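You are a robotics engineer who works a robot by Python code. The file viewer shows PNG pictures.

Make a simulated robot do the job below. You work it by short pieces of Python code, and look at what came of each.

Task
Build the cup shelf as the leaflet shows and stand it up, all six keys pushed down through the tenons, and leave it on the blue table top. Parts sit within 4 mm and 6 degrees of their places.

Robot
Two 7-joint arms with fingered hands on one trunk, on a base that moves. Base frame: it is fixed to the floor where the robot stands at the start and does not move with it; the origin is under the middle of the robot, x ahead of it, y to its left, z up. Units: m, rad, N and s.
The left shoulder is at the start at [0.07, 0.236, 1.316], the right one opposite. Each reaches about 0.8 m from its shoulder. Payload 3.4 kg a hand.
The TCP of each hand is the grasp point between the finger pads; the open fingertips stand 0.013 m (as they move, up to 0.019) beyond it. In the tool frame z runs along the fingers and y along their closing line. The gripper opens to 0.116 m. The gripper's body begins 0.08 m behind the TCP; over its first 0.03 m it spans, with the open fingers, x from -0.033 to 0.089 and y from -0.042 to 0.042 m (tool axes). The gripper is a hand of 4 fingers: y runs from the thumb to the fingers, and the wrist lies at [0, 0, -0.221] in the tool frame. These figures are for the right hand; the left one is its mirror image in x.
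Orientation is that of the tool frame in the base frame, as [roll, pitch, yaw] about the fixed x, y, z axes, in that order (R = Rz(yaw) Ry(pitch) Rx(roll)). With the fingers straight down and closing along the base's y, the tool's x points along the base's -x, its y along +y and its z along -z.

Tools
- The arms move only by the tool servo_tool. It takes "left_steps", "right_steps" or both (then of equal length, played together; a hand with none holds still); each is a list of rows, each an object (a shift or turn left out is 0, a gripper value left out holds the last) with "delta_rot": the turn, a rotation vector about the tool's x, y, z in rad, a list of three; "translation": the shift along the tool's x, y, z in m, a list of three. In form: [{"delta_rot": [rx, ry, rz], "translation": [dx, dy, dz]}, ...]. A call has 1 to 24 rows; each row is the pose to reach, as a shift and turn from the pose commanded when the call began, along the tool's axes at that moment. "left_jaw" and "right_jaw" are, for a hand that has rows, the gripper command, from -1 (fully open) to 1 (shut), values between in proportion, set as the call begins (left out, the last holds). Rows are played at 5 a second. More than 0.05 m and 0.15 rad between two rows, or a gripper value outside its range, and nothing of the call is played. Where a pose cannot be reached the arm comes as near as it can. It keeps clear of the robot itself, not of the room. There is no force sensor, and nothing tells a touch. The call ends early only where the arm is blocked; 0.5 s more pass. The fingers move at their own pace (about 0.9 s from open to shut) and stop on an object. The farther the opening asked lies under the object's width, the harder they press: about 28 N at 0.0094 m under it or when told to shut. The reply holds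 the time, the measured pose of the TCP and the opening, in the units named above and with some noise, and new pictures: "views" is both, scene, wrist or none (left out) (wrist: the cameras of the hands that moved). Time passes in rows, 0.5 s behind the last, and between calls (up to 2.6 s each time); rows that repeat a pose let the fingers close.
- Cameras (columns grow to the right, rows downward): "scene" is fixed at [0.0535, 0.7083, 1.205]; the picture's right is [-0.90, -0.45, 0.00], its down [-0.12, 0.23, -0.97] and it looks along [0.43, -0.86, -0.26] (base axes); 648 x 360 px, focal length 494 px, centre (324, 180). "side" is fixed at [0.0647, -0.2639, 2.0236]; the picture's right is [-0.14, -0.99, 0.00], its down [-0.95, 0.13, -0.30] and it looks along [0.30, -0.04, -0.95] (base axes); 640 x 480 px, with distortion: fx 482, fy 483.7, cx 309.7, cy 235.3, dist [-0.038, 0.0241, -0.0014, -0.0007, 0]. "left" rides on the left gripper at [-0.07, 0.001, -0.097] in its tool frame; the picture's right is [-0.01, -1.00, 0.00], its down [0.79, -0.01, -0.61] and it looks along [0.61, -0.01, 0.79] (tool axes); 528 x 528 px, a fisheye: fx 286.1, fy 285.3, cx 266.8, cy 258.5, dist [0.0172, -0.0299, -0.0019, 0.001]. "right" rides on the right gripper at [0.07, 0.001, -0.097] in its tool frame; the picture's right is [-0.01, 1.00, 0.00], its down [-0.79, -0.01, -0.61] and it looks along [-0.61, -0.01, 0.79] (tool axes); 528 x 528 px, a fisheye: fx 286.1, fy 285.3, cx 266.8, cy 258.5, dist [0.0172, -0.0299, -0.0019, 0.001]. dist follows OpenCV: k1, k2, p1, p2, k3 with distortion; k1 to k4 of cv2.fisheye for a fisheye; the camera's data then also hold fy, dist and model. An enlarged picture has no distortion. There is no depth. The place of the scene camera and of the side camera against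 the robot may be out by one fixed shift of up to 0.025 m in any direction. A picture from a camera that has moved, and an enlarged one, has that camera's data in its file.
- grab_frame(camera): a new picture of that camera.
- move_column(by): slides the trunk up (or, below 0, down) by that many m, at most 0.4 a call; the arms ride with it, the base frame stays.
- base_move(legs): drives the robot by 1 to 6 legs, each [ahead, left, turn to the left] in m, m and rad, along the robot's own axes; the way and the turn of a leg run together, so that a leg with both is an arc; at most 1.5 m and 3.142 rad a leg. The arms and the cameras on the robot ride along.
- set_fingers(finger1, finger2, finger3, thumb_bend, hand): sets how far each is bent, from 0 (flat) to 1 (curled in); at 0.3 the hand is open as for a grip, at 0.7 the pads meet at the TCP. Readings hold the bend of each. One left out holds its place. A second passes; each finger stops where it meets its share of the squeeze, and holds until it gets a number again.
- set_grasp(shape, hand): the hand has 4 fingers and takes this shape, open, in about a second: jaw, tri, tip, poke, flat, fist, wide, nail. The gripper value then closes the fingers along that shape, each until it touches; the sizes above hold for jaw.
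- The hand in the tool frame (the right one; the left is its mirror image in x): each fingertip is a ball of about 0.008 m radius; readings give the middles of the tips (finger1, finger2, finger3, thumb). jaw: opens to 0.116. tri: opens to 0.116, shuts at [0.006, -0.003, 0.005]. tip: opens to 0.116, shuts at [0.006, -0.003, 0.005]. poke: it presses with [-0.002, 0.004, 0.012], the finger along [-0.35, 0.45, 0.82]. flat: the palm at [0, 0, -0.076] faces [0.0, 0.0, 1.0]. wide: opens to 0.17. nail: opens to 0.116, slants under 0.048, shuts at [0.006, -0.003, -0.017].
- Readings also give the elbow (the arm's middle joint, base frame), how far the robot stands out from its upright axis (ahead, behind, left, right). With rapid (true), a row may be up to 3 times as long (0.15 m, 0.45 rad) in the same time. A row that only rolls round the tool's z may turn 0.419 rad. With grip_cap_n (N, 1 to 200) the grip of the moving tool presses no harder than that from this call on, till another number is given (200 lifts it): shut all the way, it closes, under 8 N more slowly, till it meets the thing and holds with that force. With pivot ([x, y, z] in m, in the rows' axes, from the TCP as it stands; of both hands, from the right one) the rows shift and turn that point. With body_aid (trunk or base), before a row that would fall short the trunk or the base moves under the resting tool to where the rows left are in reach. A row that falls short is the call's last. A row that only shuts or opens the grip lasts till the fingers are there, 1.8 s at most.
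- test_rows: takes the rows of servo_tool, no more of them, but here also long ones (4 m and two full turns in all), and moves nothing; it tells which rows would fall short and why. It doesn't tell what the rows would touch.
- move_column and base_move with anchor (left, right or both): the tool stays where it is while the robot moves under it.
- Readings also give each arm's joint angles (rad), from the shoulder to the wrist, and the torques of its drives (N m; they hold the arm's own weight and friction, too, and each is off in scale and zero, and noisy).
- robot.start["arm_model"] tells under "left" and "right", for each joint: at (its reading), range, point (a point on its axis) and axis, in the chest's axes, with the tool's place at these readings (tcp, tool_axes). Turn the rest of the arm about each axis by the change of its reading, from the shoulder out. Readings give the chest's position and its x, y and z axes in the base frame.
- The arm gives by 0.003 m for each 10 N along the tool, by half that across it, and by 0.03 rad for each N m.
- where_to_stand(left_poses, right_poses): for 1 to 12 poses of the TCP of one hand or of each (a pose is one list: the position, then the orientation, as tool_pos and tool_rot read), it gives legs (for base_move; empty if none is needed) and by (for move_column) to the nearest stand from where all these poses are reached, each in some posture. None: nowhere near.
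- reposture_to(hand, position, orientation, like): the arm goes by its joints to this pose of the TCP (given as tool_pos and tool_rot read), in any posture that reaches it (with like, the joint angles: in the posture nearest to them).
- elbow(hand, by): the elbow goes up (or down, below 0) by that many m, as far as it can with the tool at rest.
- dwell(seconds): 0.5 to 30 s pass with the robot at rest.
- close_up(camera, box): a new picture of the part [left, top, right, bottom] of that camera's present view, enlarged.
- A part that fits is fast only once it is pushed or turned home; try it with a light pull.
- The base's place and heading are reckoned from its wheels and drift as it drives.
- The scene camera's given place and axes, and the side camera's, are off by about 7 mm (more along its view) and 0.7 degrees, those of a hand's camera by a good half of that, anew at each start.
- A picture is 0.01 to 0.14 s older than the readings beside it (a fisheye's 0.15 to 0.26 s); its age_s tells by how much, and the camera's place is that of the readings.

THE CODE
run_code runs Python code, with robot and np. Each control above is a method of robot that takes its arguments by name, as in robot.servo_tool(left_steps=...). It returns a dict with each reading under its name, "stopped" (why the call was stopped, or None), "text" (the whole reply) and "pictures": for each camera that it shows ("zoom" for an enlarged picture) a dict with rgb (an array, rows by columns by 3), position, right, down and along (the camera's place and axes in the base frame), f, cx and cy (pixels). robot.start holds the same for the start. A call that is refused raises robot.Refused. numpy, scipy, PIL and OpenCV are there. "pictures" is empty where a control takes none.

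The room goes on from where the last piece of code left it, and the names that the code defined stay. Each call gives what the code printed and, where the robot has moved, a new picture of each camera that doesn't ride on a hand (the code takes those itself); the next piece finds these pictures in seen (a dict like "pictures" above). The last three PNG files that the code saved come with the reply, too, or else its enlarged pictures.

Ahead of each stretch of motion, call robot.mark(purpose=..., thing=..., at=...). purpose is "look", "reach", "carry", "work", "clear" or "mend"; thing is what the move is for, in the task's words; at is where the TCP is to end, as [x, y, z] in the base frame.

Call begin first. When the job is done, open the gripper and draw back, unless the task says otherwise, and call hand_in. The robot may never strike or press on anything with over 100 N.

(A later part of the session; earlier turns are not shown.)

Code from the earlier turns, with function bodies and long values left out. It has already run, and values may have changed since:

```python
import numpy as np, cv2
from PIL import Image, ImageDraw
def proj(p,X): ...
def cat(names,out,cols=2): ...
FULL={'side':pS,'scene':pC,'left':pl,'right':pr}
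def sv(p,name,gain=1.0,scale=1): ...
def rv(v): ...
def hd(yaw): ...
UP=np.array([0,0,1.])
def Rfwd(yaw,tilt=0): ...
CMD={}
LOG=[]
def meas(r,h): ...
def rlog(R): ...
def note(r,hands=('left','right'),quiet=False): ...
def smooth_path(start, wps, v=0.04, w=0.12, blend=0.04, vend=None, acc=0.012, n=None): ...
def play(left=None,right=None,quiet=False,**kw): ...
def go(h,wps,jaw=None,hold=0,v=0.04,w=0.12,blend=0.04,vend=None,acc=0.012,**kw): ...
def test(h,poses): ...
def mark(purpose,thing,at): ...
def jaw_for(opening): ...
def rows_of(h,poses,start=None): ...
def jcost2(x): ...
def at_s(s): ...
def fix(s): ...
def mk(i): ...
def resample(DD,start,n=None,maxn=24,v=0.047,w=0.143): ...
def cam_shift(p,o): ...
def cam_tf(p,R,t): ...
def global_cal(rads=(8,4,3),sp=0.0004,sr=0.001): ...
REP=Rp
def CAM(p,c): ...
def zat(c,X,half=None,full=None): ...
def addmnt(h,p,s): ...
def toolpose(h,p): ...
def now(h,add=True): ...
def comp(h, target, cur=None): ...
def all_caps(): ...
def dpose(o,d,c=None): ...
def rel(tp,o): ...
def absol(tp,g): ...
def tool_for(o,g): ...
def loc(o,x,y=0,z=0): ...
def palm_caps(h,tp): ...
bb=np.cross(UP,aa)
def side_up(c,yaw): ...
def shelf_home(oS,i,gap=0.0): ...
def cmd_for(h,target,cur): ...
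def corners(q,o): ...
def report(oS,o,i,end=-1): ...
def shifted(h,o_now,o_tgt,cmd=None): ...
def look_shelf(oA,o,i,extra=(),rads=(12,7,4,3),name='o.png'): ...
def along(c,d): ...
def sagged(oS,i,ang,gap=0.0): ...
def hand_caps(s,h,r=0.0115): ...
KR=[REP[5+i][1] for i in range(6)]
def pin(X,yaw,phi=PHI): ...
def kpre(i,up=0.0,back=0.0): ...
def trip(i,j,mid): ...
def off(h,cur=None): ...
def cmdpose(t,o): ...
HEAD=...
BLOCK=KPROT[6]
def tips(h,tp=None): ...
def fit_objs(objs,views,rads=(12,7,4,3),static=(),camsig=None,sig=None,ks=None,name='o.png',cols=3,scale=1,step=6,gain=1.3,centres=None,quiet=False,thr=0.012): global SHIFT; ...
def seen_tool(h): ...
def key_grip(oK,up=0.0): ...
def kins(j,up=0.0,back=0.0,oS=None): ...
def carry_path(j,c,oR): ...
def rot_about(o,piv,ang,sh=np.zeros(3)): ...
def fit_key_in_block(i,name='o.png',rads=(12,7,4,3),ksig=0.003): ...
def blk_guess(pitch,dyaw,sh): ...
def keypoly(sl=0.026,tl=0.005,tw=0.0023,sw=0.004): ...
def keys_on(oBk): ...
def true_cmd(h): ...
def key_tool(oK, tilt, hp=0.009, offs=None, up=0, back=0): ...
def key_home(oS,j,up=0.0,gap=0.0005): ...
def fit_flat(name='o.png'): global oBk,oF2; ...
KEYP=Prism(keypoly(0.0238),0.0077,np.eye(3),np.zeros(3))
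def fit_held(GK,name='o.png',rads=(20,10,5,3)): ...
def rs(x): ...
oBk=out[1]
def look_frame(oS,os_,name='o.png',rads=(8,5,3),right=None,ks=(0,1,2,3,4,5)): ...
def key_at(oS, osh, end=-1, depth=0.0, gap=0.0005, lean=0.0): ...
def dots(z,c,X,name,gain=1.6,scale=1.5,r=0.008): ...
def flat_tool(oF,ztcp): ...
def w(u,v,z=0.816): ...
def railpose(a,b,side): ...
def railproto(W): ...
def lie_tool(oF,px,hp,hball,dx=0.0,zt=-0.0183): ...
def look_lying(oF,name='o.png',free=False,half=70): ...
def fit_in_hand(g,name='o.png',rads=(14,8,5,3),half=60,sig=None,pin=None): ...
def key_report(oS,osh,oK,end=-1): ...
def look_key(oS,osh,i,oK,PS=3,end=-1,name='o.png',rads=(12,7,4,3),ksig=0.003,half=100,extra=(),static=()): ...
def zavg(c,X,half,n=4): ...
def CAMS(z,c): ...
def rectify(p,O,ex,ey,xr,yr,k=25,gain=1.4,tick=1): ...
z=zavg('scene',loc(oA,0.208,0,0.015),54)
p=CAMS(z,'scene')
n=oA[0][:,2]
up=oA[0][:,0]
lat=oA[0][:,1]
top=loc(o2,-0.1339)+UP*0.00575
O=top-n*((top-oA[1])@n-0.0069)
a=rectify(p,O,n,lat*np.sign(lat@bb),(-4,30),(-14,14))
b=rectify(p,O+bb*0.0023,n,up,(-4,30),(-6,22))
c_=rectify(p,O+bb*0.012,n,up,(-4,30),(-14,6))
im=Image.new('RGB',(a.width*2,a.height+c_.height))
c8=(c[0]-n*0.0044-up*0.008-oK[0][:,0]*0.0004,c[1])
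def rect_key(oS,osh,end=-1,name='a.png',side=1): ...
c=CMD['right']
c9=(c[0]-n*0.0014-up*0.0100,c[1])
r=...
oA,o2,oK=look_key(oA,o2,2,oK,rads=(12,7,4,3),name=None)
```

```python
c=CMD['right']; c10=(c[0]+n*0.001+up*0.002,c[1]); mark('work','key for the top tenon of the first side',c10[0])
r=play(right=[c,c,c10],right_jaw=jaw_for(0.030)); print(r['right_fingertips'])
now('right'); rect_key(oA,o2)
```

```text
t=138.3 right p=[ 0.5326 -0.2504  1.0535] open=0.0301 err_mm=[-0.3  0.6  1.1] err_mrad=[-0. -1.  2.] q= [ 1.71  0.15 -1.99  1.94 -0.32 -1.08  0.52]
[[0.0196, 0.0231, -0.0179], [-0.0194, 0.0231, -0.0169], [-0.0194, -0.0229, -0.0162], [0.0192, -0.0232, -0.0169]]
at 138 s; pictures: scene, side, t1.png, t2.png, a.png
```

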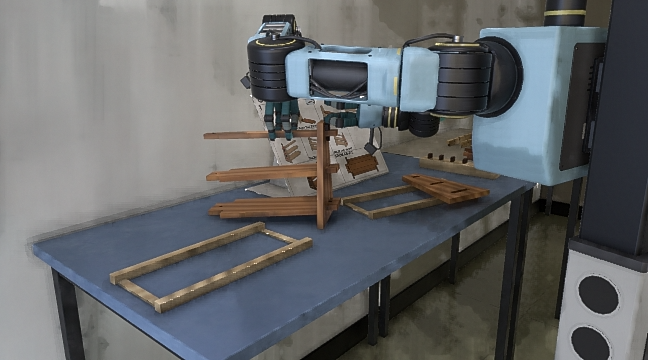

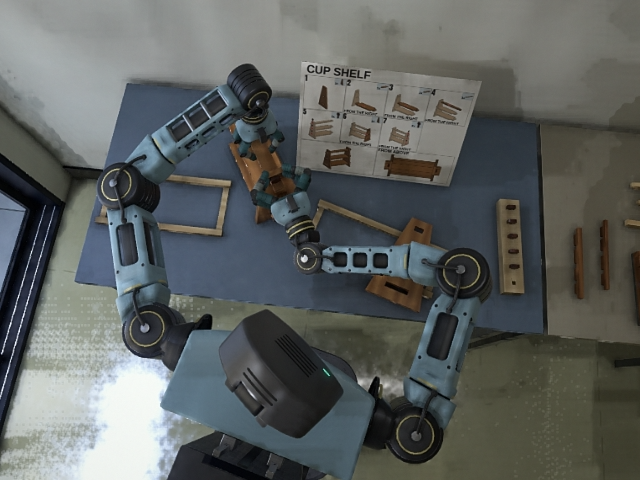

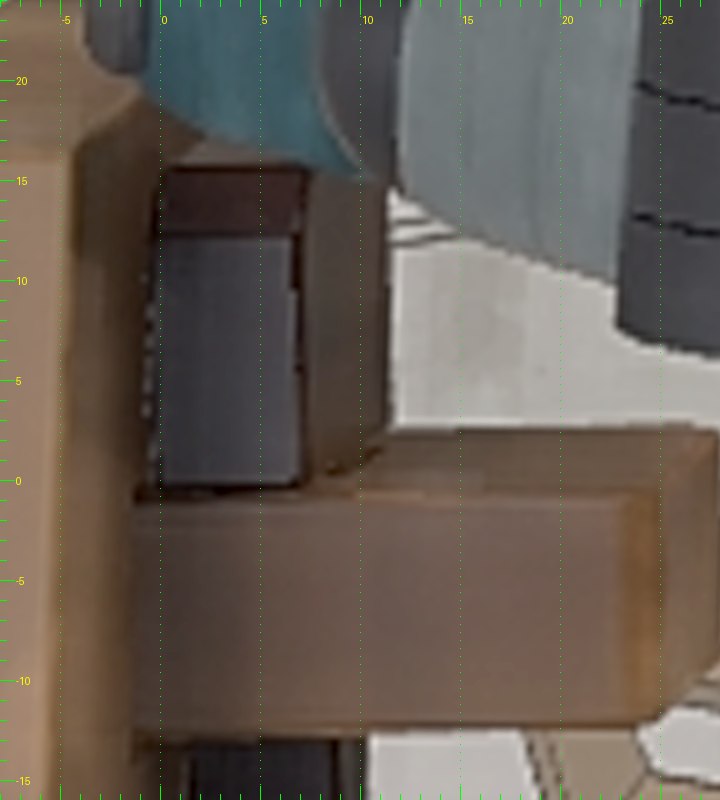

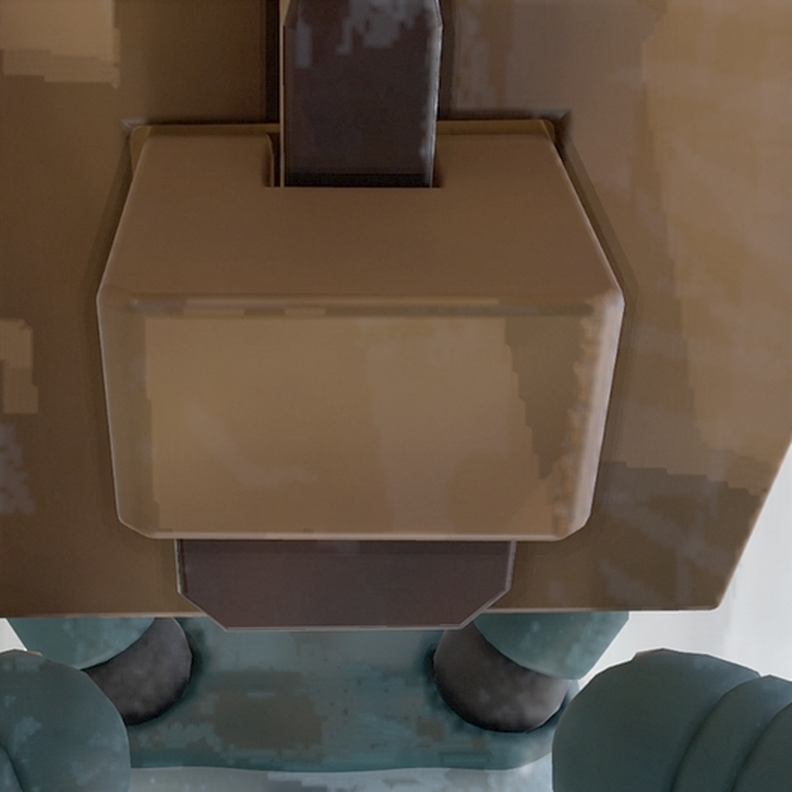

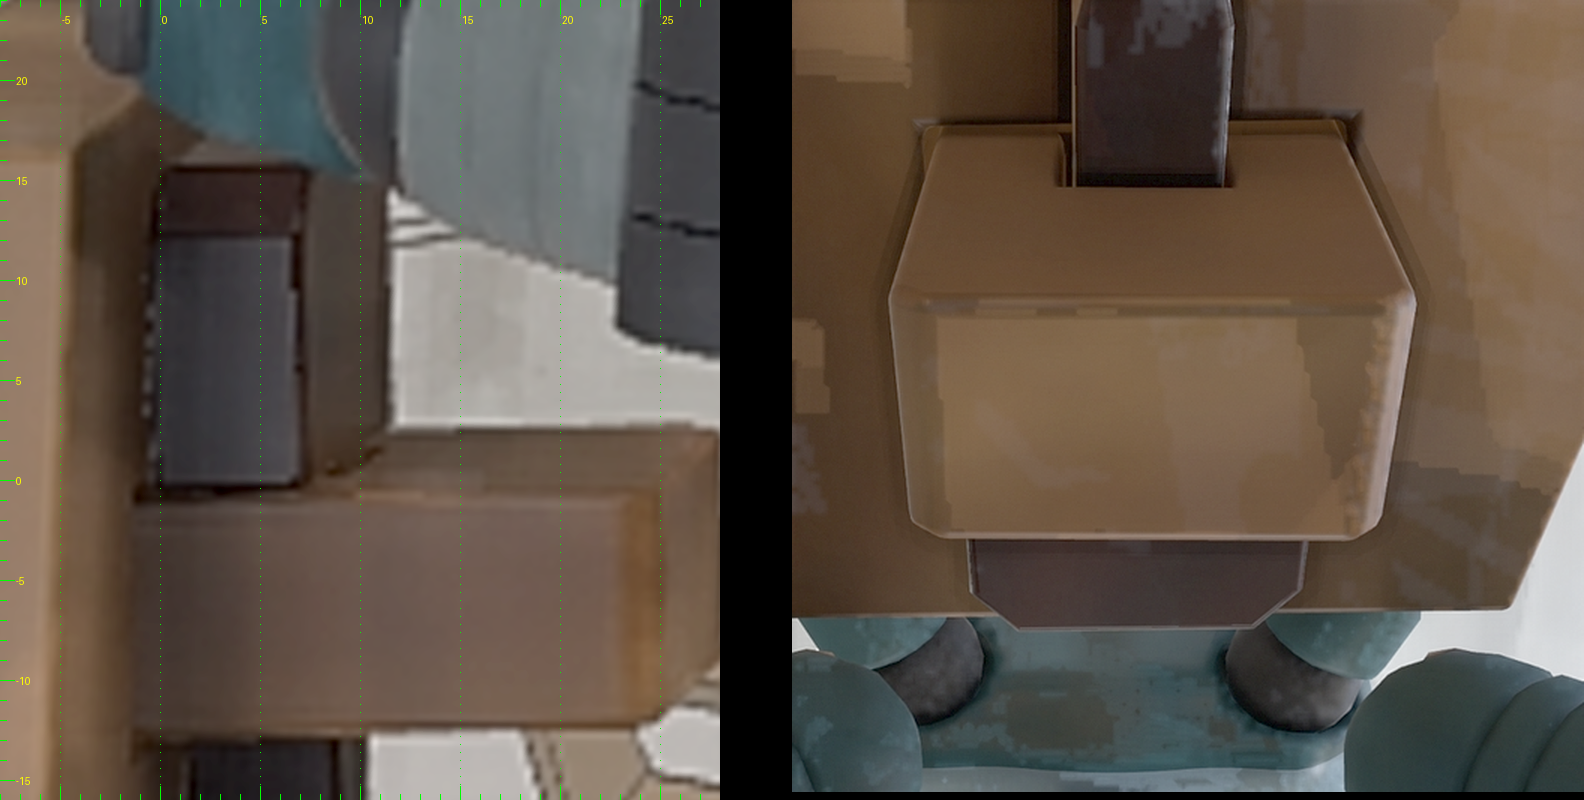

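```python
for r_,c_ in LOG:
    if 20<r_['time']<112 and 'right_joint angles' in r_:
        p_,R_=meas(r_,'right'); print(round(r_['time'],1),np.round(p_,3),'z',np.round(R_[:,2],2),np.round(r_['right_joint angles'],2),np.round(r_['right_elbow'],2),r_['right_bend'],np.round(np.array(r_['right_fingertips'])[1:3,1:]*1000,1).tolist())
print(KR, [np.round(REP[5+j][1],4) for j in range(6)], oBk)
```

```text
1 -1.  ] [ 0.89  0.09 -0.98  1.38  0.76 -1.83  2.59] [ 0.17 -0.53  0.99] [0.39, 0.35, 0.35, 0.4] [[58.6, 4.9], [-59.6, 4.9]]
23.7 [ 0.447 -0.411  0.827] z [-0. -0. -1.] [ 0.89  0.08 -0.97  1.37  0.77 -1.84  2.59] [ 0.17 -0.52  0.99] [0.42, 0.37, 0.38, 0.43] [[54.5, 6.1], [-54.6, 5.9]]
28.4 [ 0.529 -0.25   0.935] z [0.96 0.27 0.  ] [ 0.35  0.13 -1.08  1.75 -0.68 -0.42  2.58] [ 0.06 -0.48  0.9 ] [0.42, 0.37, 0.38, 0.44] [[54.5, 6.1], [-53.8, 6.0]]
29.6 [ 0.531 -0.251  0.932] z [ 0.96  0.26 -0.01] [ 0.35  0.12 -1.08  1.73 -0.67 -0.42  2.57] [ 0.06 -0.48  0.9 ] [0.42, 0.37, 0.38, 0.44] [[54.5, 6.1], [-53.8, 6.0]]
30.8 [ 0.531 -0.251  0.932] z [ 0.96  0.27 -0.01] [ 0.36  0.12 -1.08  1.73 -0.67 -0.41  2.57] [ 0.06 -0.48  0.9 ] [0.42, 0.37, 0.38, 0.44] [[54.5, 6.1], [-53.8, 6.0]]
32.8 [ 0.531 -0.251  0.932] z [ 0.96  0.26 -0.01] [ 0.35  0.12 -1.08  1.73 -0.67 -0.42  2.57] [ 0.06 -0.48  0.9 ] [0.42, 0.37, 0.38, 0.44] [[54.5, 6.1], [-53.8, 6.0]]
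32.8 [ 0.531 -0.251  0.932] z [ 0.96  0.26 -0.01] [ 0.35  0.12 -1.08  1.73 -0.67 -0.42  2.57] [ 0.06 -0.48  0.9 ] [0.42, 0.37, 0.38, 0.44] [[54.5, 6.1], [-53.8, 6.0]]
34.4 [ 0.53  -0.249  0.932] z [ 0.96  0.27 -0.01] [ 0.36  0.12 -1.08  1.73 -0.66 -0.42  2.57] [ 0.06 -0.48  0.9 ] [0.42, 0.37, 0.38, 0.44] [[54.5, 6.1], [-53.8, 6.0]]
34.4 [ 0.53  -0.249  0.932] z [ 0.96  0.27 -0.01] [ 0.36  0.12 -1.08  1.73 -0.66 -0.42  2.57] [ 0.06 -0.48  0.9 ] [0.42, 0.37, 0.38, 0.44] [[54.5, 6.1], [-53.8, 6.0]]
36.0 [ 0.528 -0.252  0.932] z [0.96 0.27 0.01] [ 0.33  0.12 -1.06  1.73 -0.71 -0.39  2.58] [ 0.06 -0.47  0.89] [0.42, 0.37, 0.38, 0.43] [[54.7, 4.7], [-53.8, 6.0]]
36.7 [ 0.528 -0.252  0.932] z [0.96 0.26 0.01] [ 0.33  0.12 -1.06  1.73 -0.71 -0.39  2.58] [ 0.06 -0.47  0.9 ] [0.42, 0.37, 0.38, 0.43] [[54.7, 4.7], [-53.8, 6.0]]
38.2 [ 0.528 -0.252  0.932] z [0.96 0.27 0.01] [ 0.33  0.12 -1.06  1.72 -0.7  -0.39  2.58] [ 0.06 -0.47  0.89] [0.42, 0.37, 0.38, 0.43] [[54.7, 4.7], [-53.8, 6.0]]
41.0 [ 0.528 -0.252  0.932] z [0.96 0.27 0.01] [ 0.33  0.12 -1.06  1.72 -0.7  -0.39  2.58] [ 0.06 -0.48  0.89] [0.42, 0.37, 0.38, 0.43] [[54.7, 4.7], [-53.8, 6.0]]
42.1 [ 0.528 -0.252  0.932] z [0.96 0.27 0.01] [ 0.33  0.12 -1.06  1.72 -0.7  -0.39  2.58] [ 0.06 -0.48  0.89] [0.42, 0.37, 0.38, 0.43] [[54.7, 4.7], [-53.8, 6.0]]
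43.8 [ 0.528 -0.252  0.932] z [0.96 0.26 0.01] [ 0.33  0.12 -1.06  1.72 -0.7  -0.39  2.58] [ 0.06 -0.48  0.89] [0.42, 0.37, 0.38, 0.43] [[54.7, 4.7], [-53.8, 6.0]]
47.3 [ 0.528 -0.252  0.932] z [0.96 0.27 0.01] [ 0.34  0.12 -1.07  1.73 -0.7  -0.39  2.58] [ 0.06 -0.47  0.9 ] [0.42, 0.37, 0.38, 0.43] [[54.7, 4.7], [-53.8, 6.0]]
48.8 [ 0.529 -0.252  0.932] z [0.96 0.26 0.01] [ 0.34  0.12 -1.07  1.73 -0.7  -0.39  2.58] [ 0.06 -0.47  0.89] [0.42, 0.37, 0.38, 0.43] [[54.7, 4.7], [-53.8, 6.0]]
50.8 [ 0.528 -0.251  0.933] z [0.96 0.27 0.01] [ 0.33  0.12 -1.06  1.74 -0.71 -0.39  2.58] [ 0.06 -0.47  0.89] [0.42, 0.37, 0.38, 0.43] [[54.7, 4.7], [-54.2, 5.0]]
51.8 [ 0.53  -0.25   0.932] z [0.96 0.26 0.01] [ 0.34  0.12 -1.06  1.73 -0.7  -0.39  2.58] [ 0.06 -0.47  0.9 ] [0.42, 0.37, 0.38, 0.43] [[54.7, 4.7], [-54.2, 5.0]]
54.7 [ 0.53  -0.25   0.932] z [0.96 0.26 0.01] [ 0.34  0.12 -1.06  1.73 -0.7  -0.39  2.58] [ 0.06 -0.47  0.9 ] [0.42, 0.37, 0.38, 0.43] [[54.7, 4.7], [-54.2, 5.0]]
56.0 [ 0.53  -0.25   0.932] z [0.96 0.27 0.01] [ 0.34  0.12 -1.06  1.73 -0.7  -0.39  2.58] [ 0.06 -0.47  0.9 ] [0.42, 0.37, 0.38, 0.43] [[54.7, 4.7], [-54.2, 5.0]]
57.8 [ 0.53  -0.25   0.932] z [0.96 0.27 0.01] [ 0.34  0.12 -1.06  1.73 -0.7  -0.39  2.58] [ 0.06 -0.47  0.9 ] [0.42, 0.37, 0.38, 0.43] [[54.7, 4.7], [-54.2, 5.0]]
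61.5 [ 0.53  -0.25   0.932] z [0.96 0.26 0.01] [ 0.32  0.11 -1.06  1.72 -0.72 -0.38  2.59] [ 0.06 -0.47  0.9 ] [0.42, 0.37, 0.38, 0.43] [[54.7, 4.7], [-54.2, 5.0]]
63.1 [ 0.53  -0.25   0.932] z [0.96 0.27 0.01] [ 0.32  0.11 -1.06  1.72 -0.73 -0.38  2.59] [ 0.06 -0.47  0.9 ] [0.42, 0.38, 0.38, 0.43] [[54.7, 4.7], [-54.2, 5.0]]
65.5 [ 0.528 -0.251  0.933] z [0.96 0.26 0.01] [ 0.31  0.11 -1.05  1.72 -0.73 -0.37  2.59] [ 0.06 -0.47  0.9 ] [0.42, 0.38, 0.38, 0.43] [[54.7, 4.7], [-54.2, 5.0]]
66.6 [ 0.528 -0.25   0.931] z [0.96 0.27 0.01] [ 0.32  0.11 -1.06  1.72 -0.72 -0.38  2.59] [ 0.06 -0.47  0.9 ] [0.29, 0.3, 0.3, 0.23] [[65.8, 4.9], [-66.0, 5.2]]
72.0 [ 0.227 -0.795  0.864] z [ 0.84 -0.25 -0.49] [ 1.64  1.83 -2.21  1.95 -0.06  0.03  2.94] [-0.2  -0.63  1.13] [0.3, 0.3, 0.3, 0.24] [[65.8, 4.9], [-66.0, 5.2]]
73.0 [ 0.227 -0.796  0.863] z [ 0.84 -0.25 -0.49] [ 1.65  1.83 -2.22  1.95 -0.06  0.03  2.94] [-0.2  -0.63  1.13] [0.3, 0.3, 0.3, 0.24] [[65.8, 4.9], [-66.0, 5.2]]
74.7 [ 0.234 -0.797  0.848] z [ 0.83 -0.24 -0.5 ] [ 1.82  1.81 -2.4   1.9  -0.05  0.03  2.9 ] [-0.19 -0.64  1.12] [0.71, 0.55, 0.54, 0.62] [[28.9, 5.0], [-31.0, 3.8]]
75.6 [ 0.233 -0.797  0.848] z [ 0.83 -0.24 -0.5 ] [ 1.82  1.81 -2.4   1.9  -0.05  0.03  2.9 ] [-0.19 -0.64  1.12] [0.01, 0.0, 0.0, 0.04] [[92.1, -12.0], [-91.6, -11.4]]
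77.1 [ 0.233 -0.797  0.848] z [ 0.83 -0.24 -0.5 ] [ 1.82  1.81 -2.4   1.9  -0.05  0.03  2.9 ] [-0.19 -0.64  1.12] [0.41, 0.0, 0.0, 0.56] [[94.4, -13.1], [-91.6, -11.4]]
78.8 [ 0.228 -0.793  0.826] z [ 0.84 -0.23 -0.5 ] [ 1.94  1.79 -2.57  1.85  0.75  0.08  2.08] [-0.19 -0.64  1.11] [0.45, 0.0, 0.0, 0.56] [[94.4, -13.1], [-91.6, -11.4]]
80.0 [ 0.228 -0.794  0.826] z [ 0.84 -0.23 -0.5 ] [ 1.94  1.79 -2.57  1.85  0.74  0.08  2.08] [-0.19 -0.64  1.11] [0.51, 0.0, 0.0, 0.61] [[94.4, -13.1], [-91.6, -11.4]]
81.4 [ 0.228 -0.794  0.826] z [ 0.84 -0.23 -0.5 ] [ 1.94  1.79 -2.57  1.85  0.74  0.08  2.08] [-0.19 -0.64  1.11] [0.55, 0.0, 0.0, 0.61] [[94.4, -13.1], [-91.6, -11.4]]
82.8 [ 0.228 -0.793  0.826] z [ 0.84 -0.23 -0.49] [ 1.94  1.79 -2.58  1.85  0.74  0.08  2.08] [-0.19 -0.64  1.11] [0.57, 0.0, 0.0, 0.71] [[94.4, -13.1], [-91.6, -11.4]]
84.8 [ 0.228 -0.795  0.866] z [ 0.84 -0.23 -0.5 ] [ 1.44  1.8  -2.03  1.94  0.67  0.05  2.25] [-0.19 -0.64  1.15] [0.56, 0.0, 0.0, 0.73] [[94.4, -13.1], [-91.6, -11.4]]
88.5 [ 0.233 -0.784  0.838] z [ 0.8  -0.34 -0.5 ] [ 1.98  1.85 -2.57  2.   -0.18 -0.17  3.03] [-0.19 -0.63  1.1 ] [0.64, 0.0, 0.0, 0.7] [[94.4, -13.1], [-91.6, -11.4]]
91.5 [ 0.285 -0.807  0.88 ] z [ 0.06 -0.02 -1.  ] [ 1.28  1.11 -1.3   1.36  1.44 -1.49  1.72] [-0.01 -0.69  1.11] [0.64, 0.0, 0.0, 0.7] [[94.4, -13.1], [-91.6, -11.4]]
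92.4 [ 0.285 -0.808  0.879] z [ 0.06 -0.02 -1.  ] [ 1.28  1.11 -1.3   1.36  1.44 -1.49  1.72] [-0.01 -0.69  1.11] [0.31, 0.29, 0.29, 0.31] [[66.3, 3.7], [-67.7, 4.1]]
94.2 [ 0.284 -0.807  0.853] z [ 0.06 -0.03 -1.  ] [ 1.23  1.1  -1.31  1.35  1.42 -1.44  1.72] [-0.02 -0.69  1.1 ] [0.59, 0.59, 0.59, 0.59] [[23.2, 4.5], [-23.8, 4.8]]
95.4 [ 0.284 -0.808  0.845] z [ 0.05 -0.03 -1.  ] [ 1.22  1.09 -1.31  1.32  1.42 -1.42  1.71] [-0.01 -0.69  1.1 ] [0.59, 0.59, 0.59, 0.59] [[23.2, 4.5], [-24.2, 5.4]]
97.3 [ 0.286 -0.807  0.844] z [ 0.05 -0.03 -1.  ] [ 1.22  1.09 -1.31  1.32  1.42 -1.42  1.71] [-0.01 -0.69  1.1 ] [0.72, 0.61, 0.67, 0.73] [[20.8, 3.5], [-11.6, 4.2]]
105.1 [ 0.281 -0.806  0.869] z [ 0.05 -0.02 -1.  ] [ 1.25  1.12 -1.28  1.37  1.43 -1.48  1.72] [-0.02 -0.69  1.1 ] [0.72, 0.63, 0.72, 0.73] [[19.0, 3.7], [-4.8, 2.6]]
111.0 [ 0.507 -0.242  1.067] z [ 0.97 -0.23  0.05] [ 0.84 -0.12 -1.42  1.83 -0.7  -1.48  2.77] [ 0.18 -0.46  0.96] [0.71, 0.71, 0.72, 0.7] [[6.8, 4.2], [-4.1, 5.0]]
111.9 [ 0.508 -0.243  1.067] z [ 0.97 -0.23  0.05] [ 0.85 -0.12 -1.42  1.83 -0.7  -1.48  2.77] [ 0.18 -0.46  0.96] [0.34, 0.34, 0.34, 0.3] [[61.8, 7.0], [-59.6, 6.8]]
[array([ 0.2437, -0.8072,  0.8301]), array([ 0.2765, -0.8144,  0.8302]), array([ 0.3145, -0.8234,  0.8301]), array([ 0.3545, -0.8329,  0.8301]), array([ 0.3931, -0.8418,  0.83  ]), array([ 0.4317, -0.8509,  0.8301])] [array([ 0.2437, -0.8072,  0.8301]), array([ 0.2765, -0.8144,  0.8302]), array([ 0.3145, -0.8234,  0.8301]), array([ 0.3545, -0.8329,  0.8301]), array([ 0.3931, -0.8418,  0.83  ]), array([ 0.4317, -0.8509,  0.8301])] (array([[ 0.9736,  0.2284,  0.001 ],
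       [-0.2284,  0.9736, -0.    ],
       [-0.001 , -0.0002,  1.    ]]), array([ 0.334 , -0.8284,  0.8154]))
at 138 s; pictures: none, as the robot has not moved
```

```python
KEYS={'A2':key_at(oA,o2,depth=0.0238,gap=0.0006)}
print(REP[6])
TAU=0.45
oK=REP[6]
if oK[0][:,2]@hd(-0.23)<0: oK=(oK[0]@np.diag([-1,1,-1]),oK[1])
pre=key_tool(oK,TAU,hp=0.010,offs=0.0023,up=0.035,back=0.045); print(pre)
c0=CMD['right']
def rolled(R,a): return R@rv(np.array([0,0,a]))
wps=[(c0[0]+n*0.05+np.array([0,-0.015,0.0]),rolled(c0[1],0.25)),(np.array([0.40,-0.50,1.02]),rolled(Rfwd(0.0,0.25),-np.pi/2)),(pre[0],rolled(pre[1],-0.3))]
P=smooth_path(c0,wps,v=0.042,w=0.14,blend=0.08,acc=0.018); print(len(P),np.linalg.norm(rlog(c0[1].T@P[-1][1])))
rw=rows_of('right',P); print(max(np.linalg.norm(np.subtract(a['delta_rot'],b['delta_rot'])) for a,b in zip(rw,rw[1:])))
r=test('right',P[:24])
```

```text
(array([[ 0.2396, -0.0001,  0.9709],
       [ 0.9709,  0.    , -0.2396],
       [-0.    ,  1.    ,  0.0001]]), array([ 0.2765, -0.8144,  0.8302]))
(array([ 0.2345, -0.804 ,  0.8943]), array([[ 0.4222, -0.2396,  0.8743],
       [-0.1042, -0.9709, -0.2158],
       [ 0.9005,  0.    , -0.4348]]))
24 2.9500139060314443
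0.13870202587739167
every row is in reach
right fingertips at the last pose, as now bent (base frame): [[0.226, -0.819, 0.925], [0.209, -0.826, 0.892], [0.213, -0.782, 0.88], [0.231, -0.775, 0.912]]
at 138 s; pictures: scene, side
```

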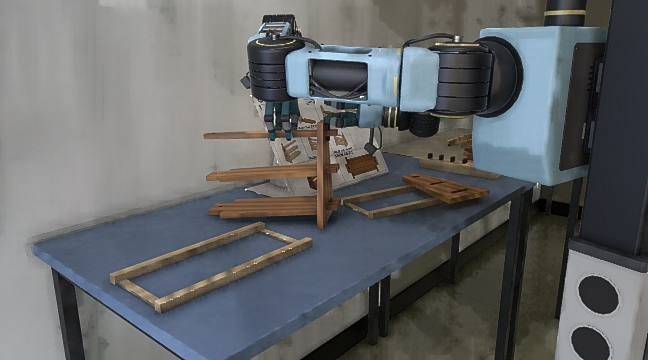

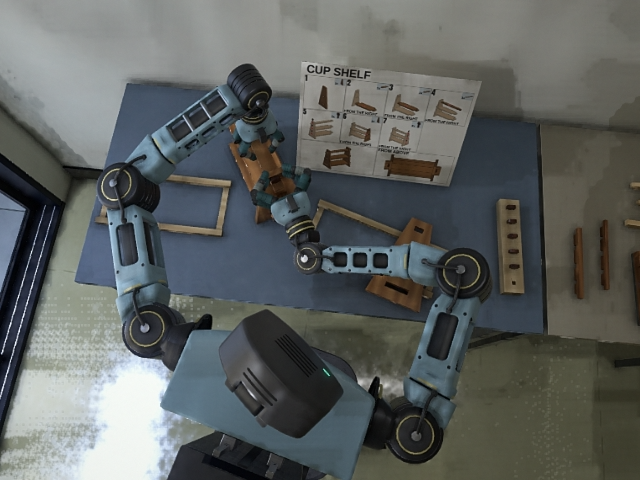

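```python
mark('reach','key for the middle tenon of the first side',P[-1][0])
r=play(right=P)
r=robot.set_fingers(finger1=0.0,finger2=0.565,finger3=0.565,thumb_bend=0.0,hand='right'); note(r,('right',)); print(r['right_fingertips'],r['right_bend'],r['right_elbow'])
tc=true_cmd('right'); print('cmd diff',np.round((tc[0]-CMD['right'][0])*1000,1),np.round(rlog(tc[1]@CMD['right'][1].T)*1000))
def look_block(i,name='o.png',rads=(14,8,4,3),half=60,others=None,free=False,oK=None):
    global oBk
    now('right'); oK=oK or REP[5+i]; others=[j for j in range(i+1,6)][:2] if others is None else others
    vs=[('right',zat('right',loc(oK,0,0.004),half=half)),('right',FULL['right']),('side',zat('side',loc(oBk,0),half=70)),('scene',zat('scene',loc(oBk,0)))]
    sg=np.array([0.1,0.1,0.1,0.003,0.003,0.003]) if free else np.array([0.003,0.003,0.05,0.003,0.003,0.0003])
    out=fit_objs([(KEYP if free else HEAD,oK),(BLOCK,oBk)]+[(HEAD,REP[5+j]) for j in others],vs,rads=rads,camsig=0.001,gain=1.6,step=4,quiet=True,ks=[0,1],cols=2,scale=1.4,name=name,sig=[sg,np.array([0.002,0.002,0.01,0.002,0.002,0.0003])]+[np.array([0.003,0.003,0.05,0.002,0.002,0.0003])]*len(others))
    print('block moved',np.round((out[1][1]-oBk[1])*1000,1),'key moved',np.round((out[0][1]-oK[1])*1000,1),'yaw',round(float(np.arctan2(out[0][0][1,2],out[0][0][0,2])),3))
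    oBk=out[1]
    for j,o in zip(others,out[2:]): REP[5+j]=o
    if not free: REP[5+i]=out[0]
    tps=seen_tool('right'); print('tips in key frame',np.round((tips('right',tps)[1:3]-out[0][1])@out[0][0]*1000,1).tolist(),'seen-cmd',np.round((tps[0]-CMD['right'][0])*1000,1),np.round(rlog(tps[1]@CMD['right'][1].T)*1000,1))
    return out[0],tps
oK,tps=look_block(1)
```

```text
t=144.6 right p=[ 0.234  -0.8049  0.8954] open=0.0301 err_mm=[-0.5 -0.9  1.1] err_mrad=[ 1. -1.  2.] q= [ 1.5   1.84 -2.    1.93  0.    0.12  2.61]
t=145.9 right p=[ 0.234  -0.8049  0.8954] open=0.0880 err_mm=[-0.5 -0.9  1.1] err_mrad=[ 1. -1.  2.] q= [ 1.5   1.84 -2.    1.93  0.    0.12  2.61]
[[0.0194, 0.0392, -0.0036], [-0.0194, 0.0159, -0.0033], [-0.0186, -0.0151, -0.0047], [0.0192, -0.064, 0.0]] [0.49, 0.68, 0.68, 0.4] [-0.1992, -0.6321, 1.1333]
cmd diff [ 0.4 -0.4  0.2] [ 0. -0.  0.]
fit [492 0.33][214 0.70][426 0.13][391 0.28] inl 0.93
cams {'right': [0.3, -0.7, 0.4], 'side': [-0.1, 0.1, -0.1], 'scene': [0.0, 0.0, 0.0]}
block moved [ 0.3  0.  -0.1] key moved [-0.2 -0.2  0. ] yaw -0.223
tips in key frame [[-21.1, 53.8, -50.8], [8.8, 46.9, -55.2]] seen-cmd [ 1.3 -1.7  0.7] [-0.  -0.2  1.5]
at 146 s; pictures: scene, side, o.png
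```

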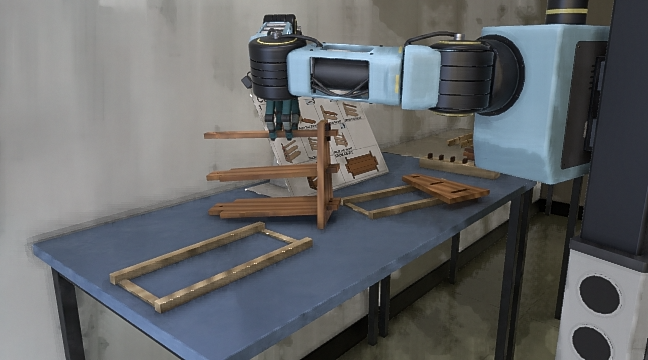

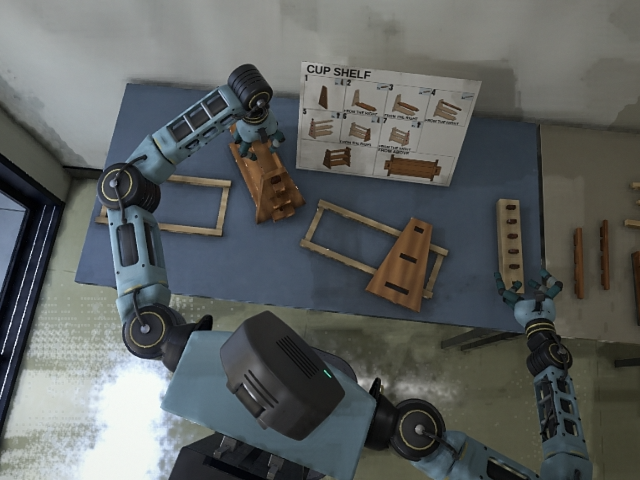

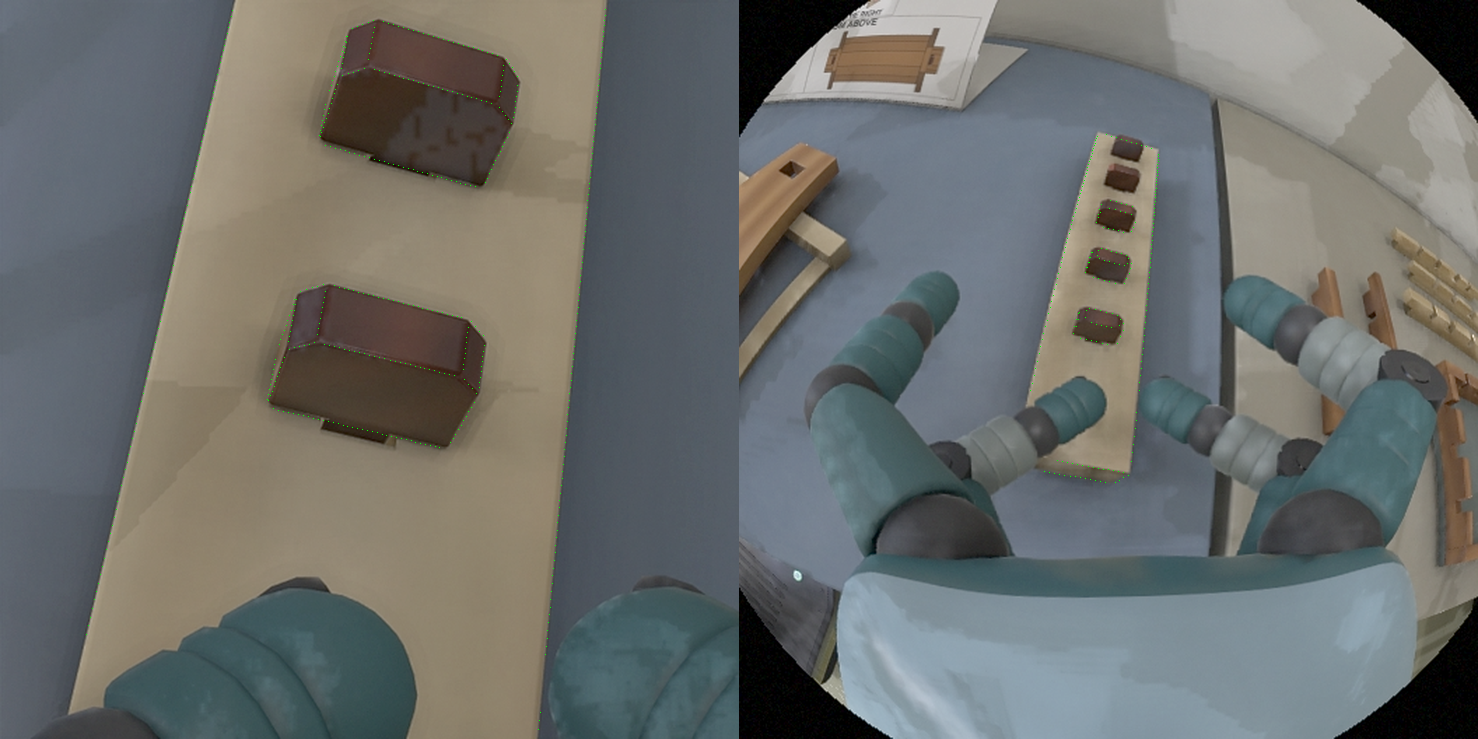

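```python
oR=(CMD['right'][0]-tps[0],tps[1].T@CMD['right'][1])
t1=key_tool(oK,TAU,hp=0.010,offs=0.0023,up=0.012,back=0.008); c1=cmdpose(t1,oR)
mark('reach','key for the middle tenon of the first side',t1[0])
r=go('right',[c1],v=0.016,w=0.07,acc=0.005,vend=0.5,hold=1); print(r['right_fingertips'],r['right_bend'])
oK,tps=look_block(1)
```

```text
t=148.4 right p=[ 0.2698 -0.8122  0.8713] open=0.1595 err_mm=[ 0.9 -0.7  0.7] err_mrad=[1. 0. 3.] q= [ 1.74  1.68 -2.28  1.8   0.5   0.12  2.43]
[[0.0193, 0.0816, -0.0048], [-0.0186, 0.0283, 0.005], [-0.0192, -0.0288, 0.0044], [0.0192, -0.0924, -0.0117]] [0.12, 0.56, 0.56, 0.0]
fit [339 0.29][260 0.53][375 0.11][400 0.31] inl 0.93
cams {'right': [0.2, -0.3, -0.0], 'side': [-0.1, 0.0, -0.0], 'scene': [0.1, 0.1, -0.0]}
block moved [-0.  -0.1 -0.1] key moved [-0.1 -0.2  0. ] yaw -0.235
tips in key frame [[-27.5, 21.4, -9.3], [29.6, 21.1, -11.0]] seen-cmd [ 1.5 -1.  -0.1] [ 0.3 -0.6  4.5]
at 148 s; pictures: scene, side, o.png
```

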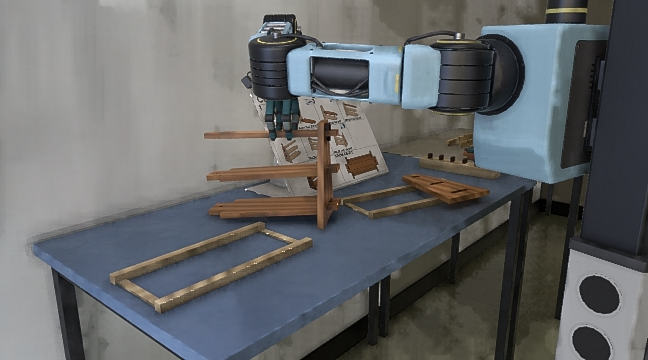

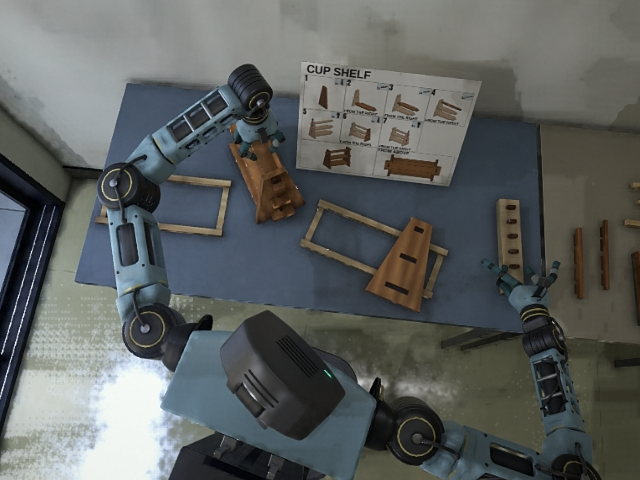

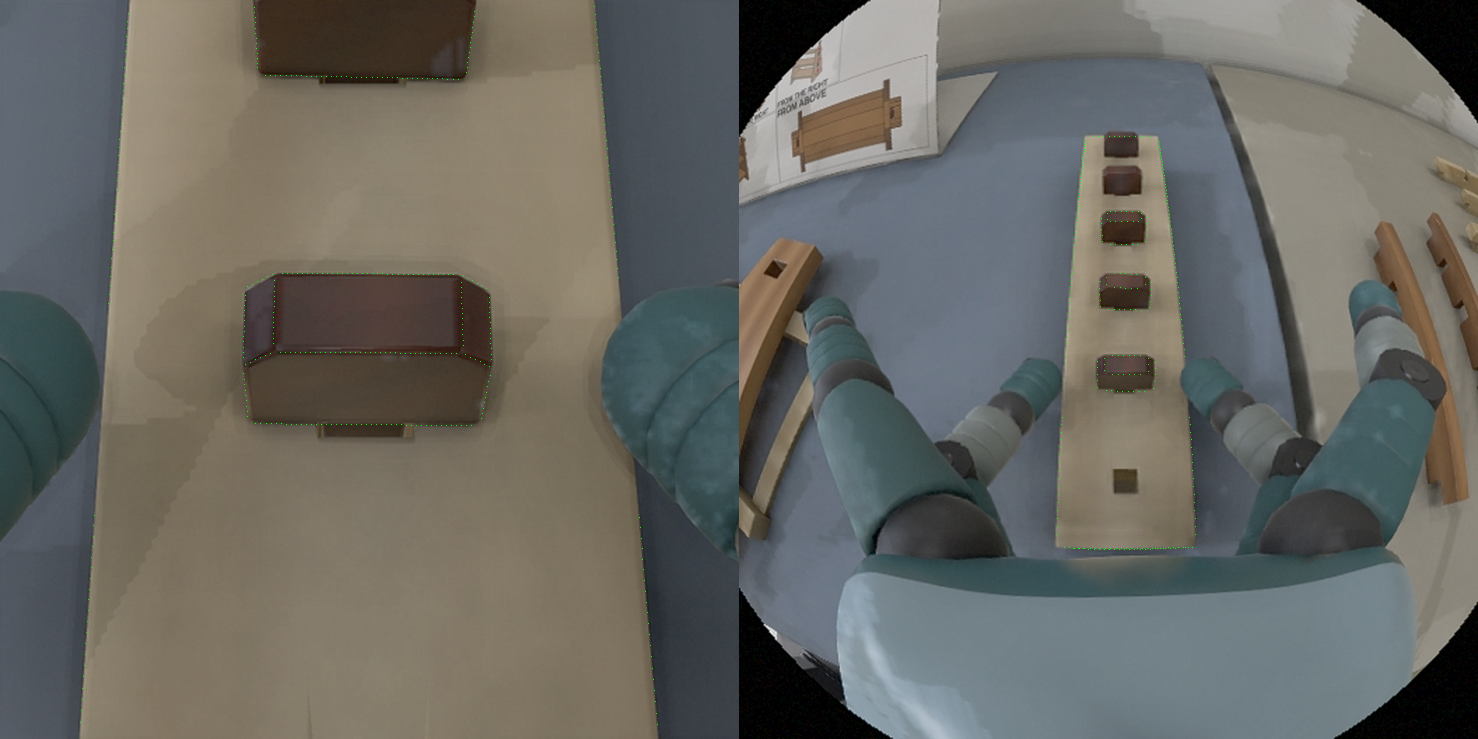

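```python
oR=(CMD['right'][0]-tps[0],tps[1].T@CMD['right'][1])
t2=key_tool(oK,TAU,hp=0.010,offs=0.0022); c2=cmdpose(t2,oR); c2=(c2[0]-oK[0][:,0]*0.0003,c2[1])
mark('reach','key for the middle tenon of the first side',t2[0])
r=go('right',[c2],v=0.007,acc=0.003,vend=0.6,hold=1)
oK,tps=look_block(1,name=None)
r=robot.set_fingers(finger2=0.65,finger3=0.65,hand='right'); note(r,('right',)); print(r['right_fingertips'],r['right_bend'])
oK1,tps=look_block(1)
```

```text
t=149.7 right p=[ 0.2787 -0.8145  0.8592] open=0.1686 err_mm=[ 2.3 -0.1 -0.3] err_mrad=[4. 2. 3.] q= [ 1.94  1.63 -2.52  1.77  0.91  0.13  2.05]
fit [343 0.35][233 0.59][364 0.12][381 0.30] inl 0.92
cams {'right': [0.5, -0.8, 0.3], 'side': [-0.1, 0.0, -0.0], 'scene': [0.0, 0.1, -0.1]}
block moved [ 0.  -0.  -0.1] key moved [ 0.1 -0.1  0.2] yaw -0.239
tips in key frame [[-28.3, 10.7, -1.3], [28.8, 10.6, -2.4]] seen-cmd [ 2.  -1.   0.6] [ 2.9 -1.1  4.6]
t=151.0 right p=[ 0.2784 -0.8147  0.8589] open=0.1686 err_mm=[ 2.  -0.3 -0.6] err_mrad=[4. 2. 3.] q= [ 1.94  1.63 -2.52  1.77  0.9   0.13  2.05]
[[0.0188, 0.0922, -0.0107], [-0.0186, 0.0167, 0.004], [-0.0195, -0.0162, 0.0054], [0.0192, -0.0924, -0.0117]] [0.01, 0.64, 0.64, 0.0]
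fit [214 0.27][214 0.57][350 0.10][392 0.30] inl 0.93
cams {'right': [0.2, -0.8, 0.1], 'side': [-0.1, 0.0, -0.0], 'scene': [0.1, 0.1, -0.1]}
block moved [0. 0. 0.] key moved [-0.8  0.2  0. ] yaw -0.231
tips in key frame [[-17.0, 10.6, -2.2], [15.9, 9.3, -1.2]] seen-cmd [ 1.3 -1.2  0.1] [ 2.8 -0.7  4.4]
at 151 s; pictures: scene, side, o.png
```

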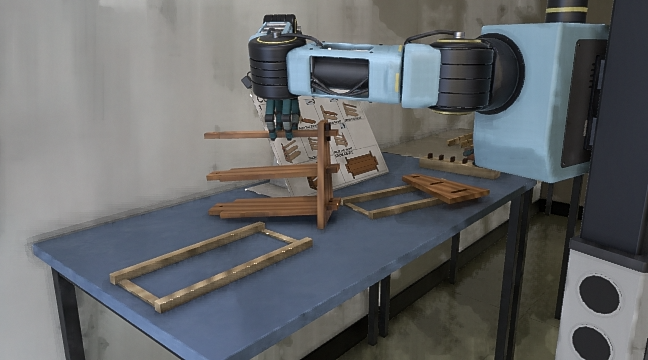

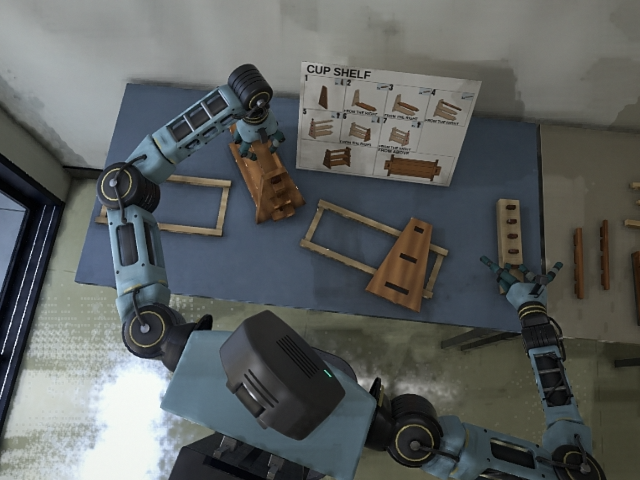

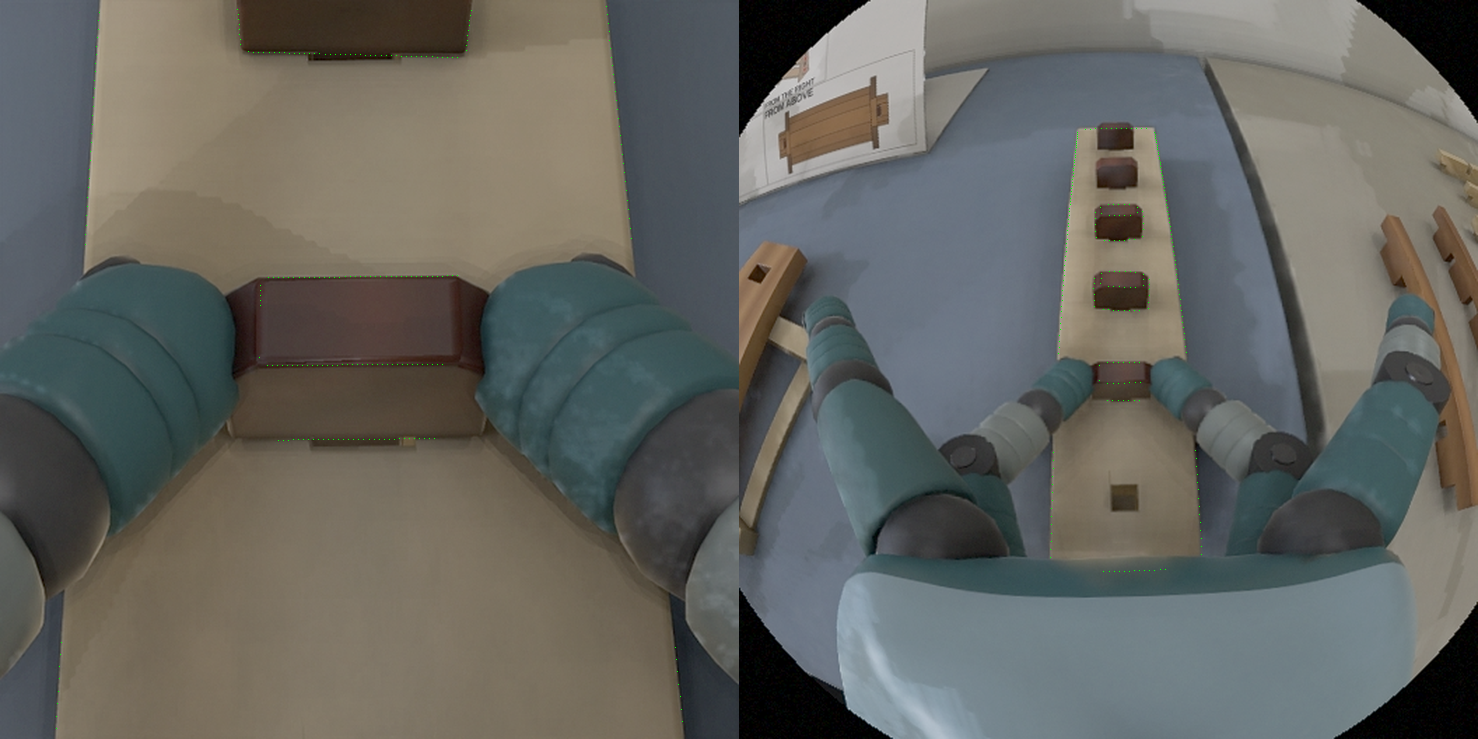

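```python
GK=rel(tps,oK1); c=CMD['right']; c3=(c[0]+UP*0.032-oK1[0][:,0]*0.0005,c[1])
mark('carry','key for the middle tenon of the first side',c3[0])
P=smooth_path(c,[(c[0]+UP*0.003-oK1[0][:,0]*0.0005,c[1]),c3],v=0.006,acc=0.002,blend=0.001,vend=2); print(len(P))
r=play(right=P); print(r['right_fingertips'])
tp=now('right'); oKh,tps=look_block(1,free=True,oK=absol(tp,GK),half=70); g=rel(tps,oKh); print('turned',GK[0].T@rlog(g[0]@GK[0].T),'moved',GK[0].T@(g[1]-GK[1])*1000)
```

```text
7
t=152.9 right p=[ 0.2779 -0.8147  0.8908] open=0.1686 err_mm=[ 1.7  0.2 -0.7] err_mrad=[4. 1. 2.] q= [ 1.47  1.67 -1.97  1.83  0.35  0.08  2.62]
[[0.0188, 0.0922, -0.0107], [-0.019, 0.016, 0.0039], [-0.0192, -0.0174, 0.0048], [0.0192, -0.0924, -0.0117]]
fit [332 0.25][192 0.61][365 0.10][403 0.29] inl 0.95
cams {'right': [0.5, -0.7, -1.5], 'side': [-0.1, 0.1, -0.0], 'scene': [-0.0, 0.0, -0.0]}
block moved [-0.   0.1  0.1] key moved [ 1.   0.1 -3.5] yaw -0.228
tips in key frame [[-17.1, 12.3, -3.0], [16.3, 11.9, -2.0]] seen-cmd [ 1.6 -1.1 -1. ] [4.6 1.4 3.8]
turned [ 0.0134  0.0038 -0.0026] moved [ 0.8088 -2.0085  0.3326]
at 153 s; pictures: scene, side, o.png
```

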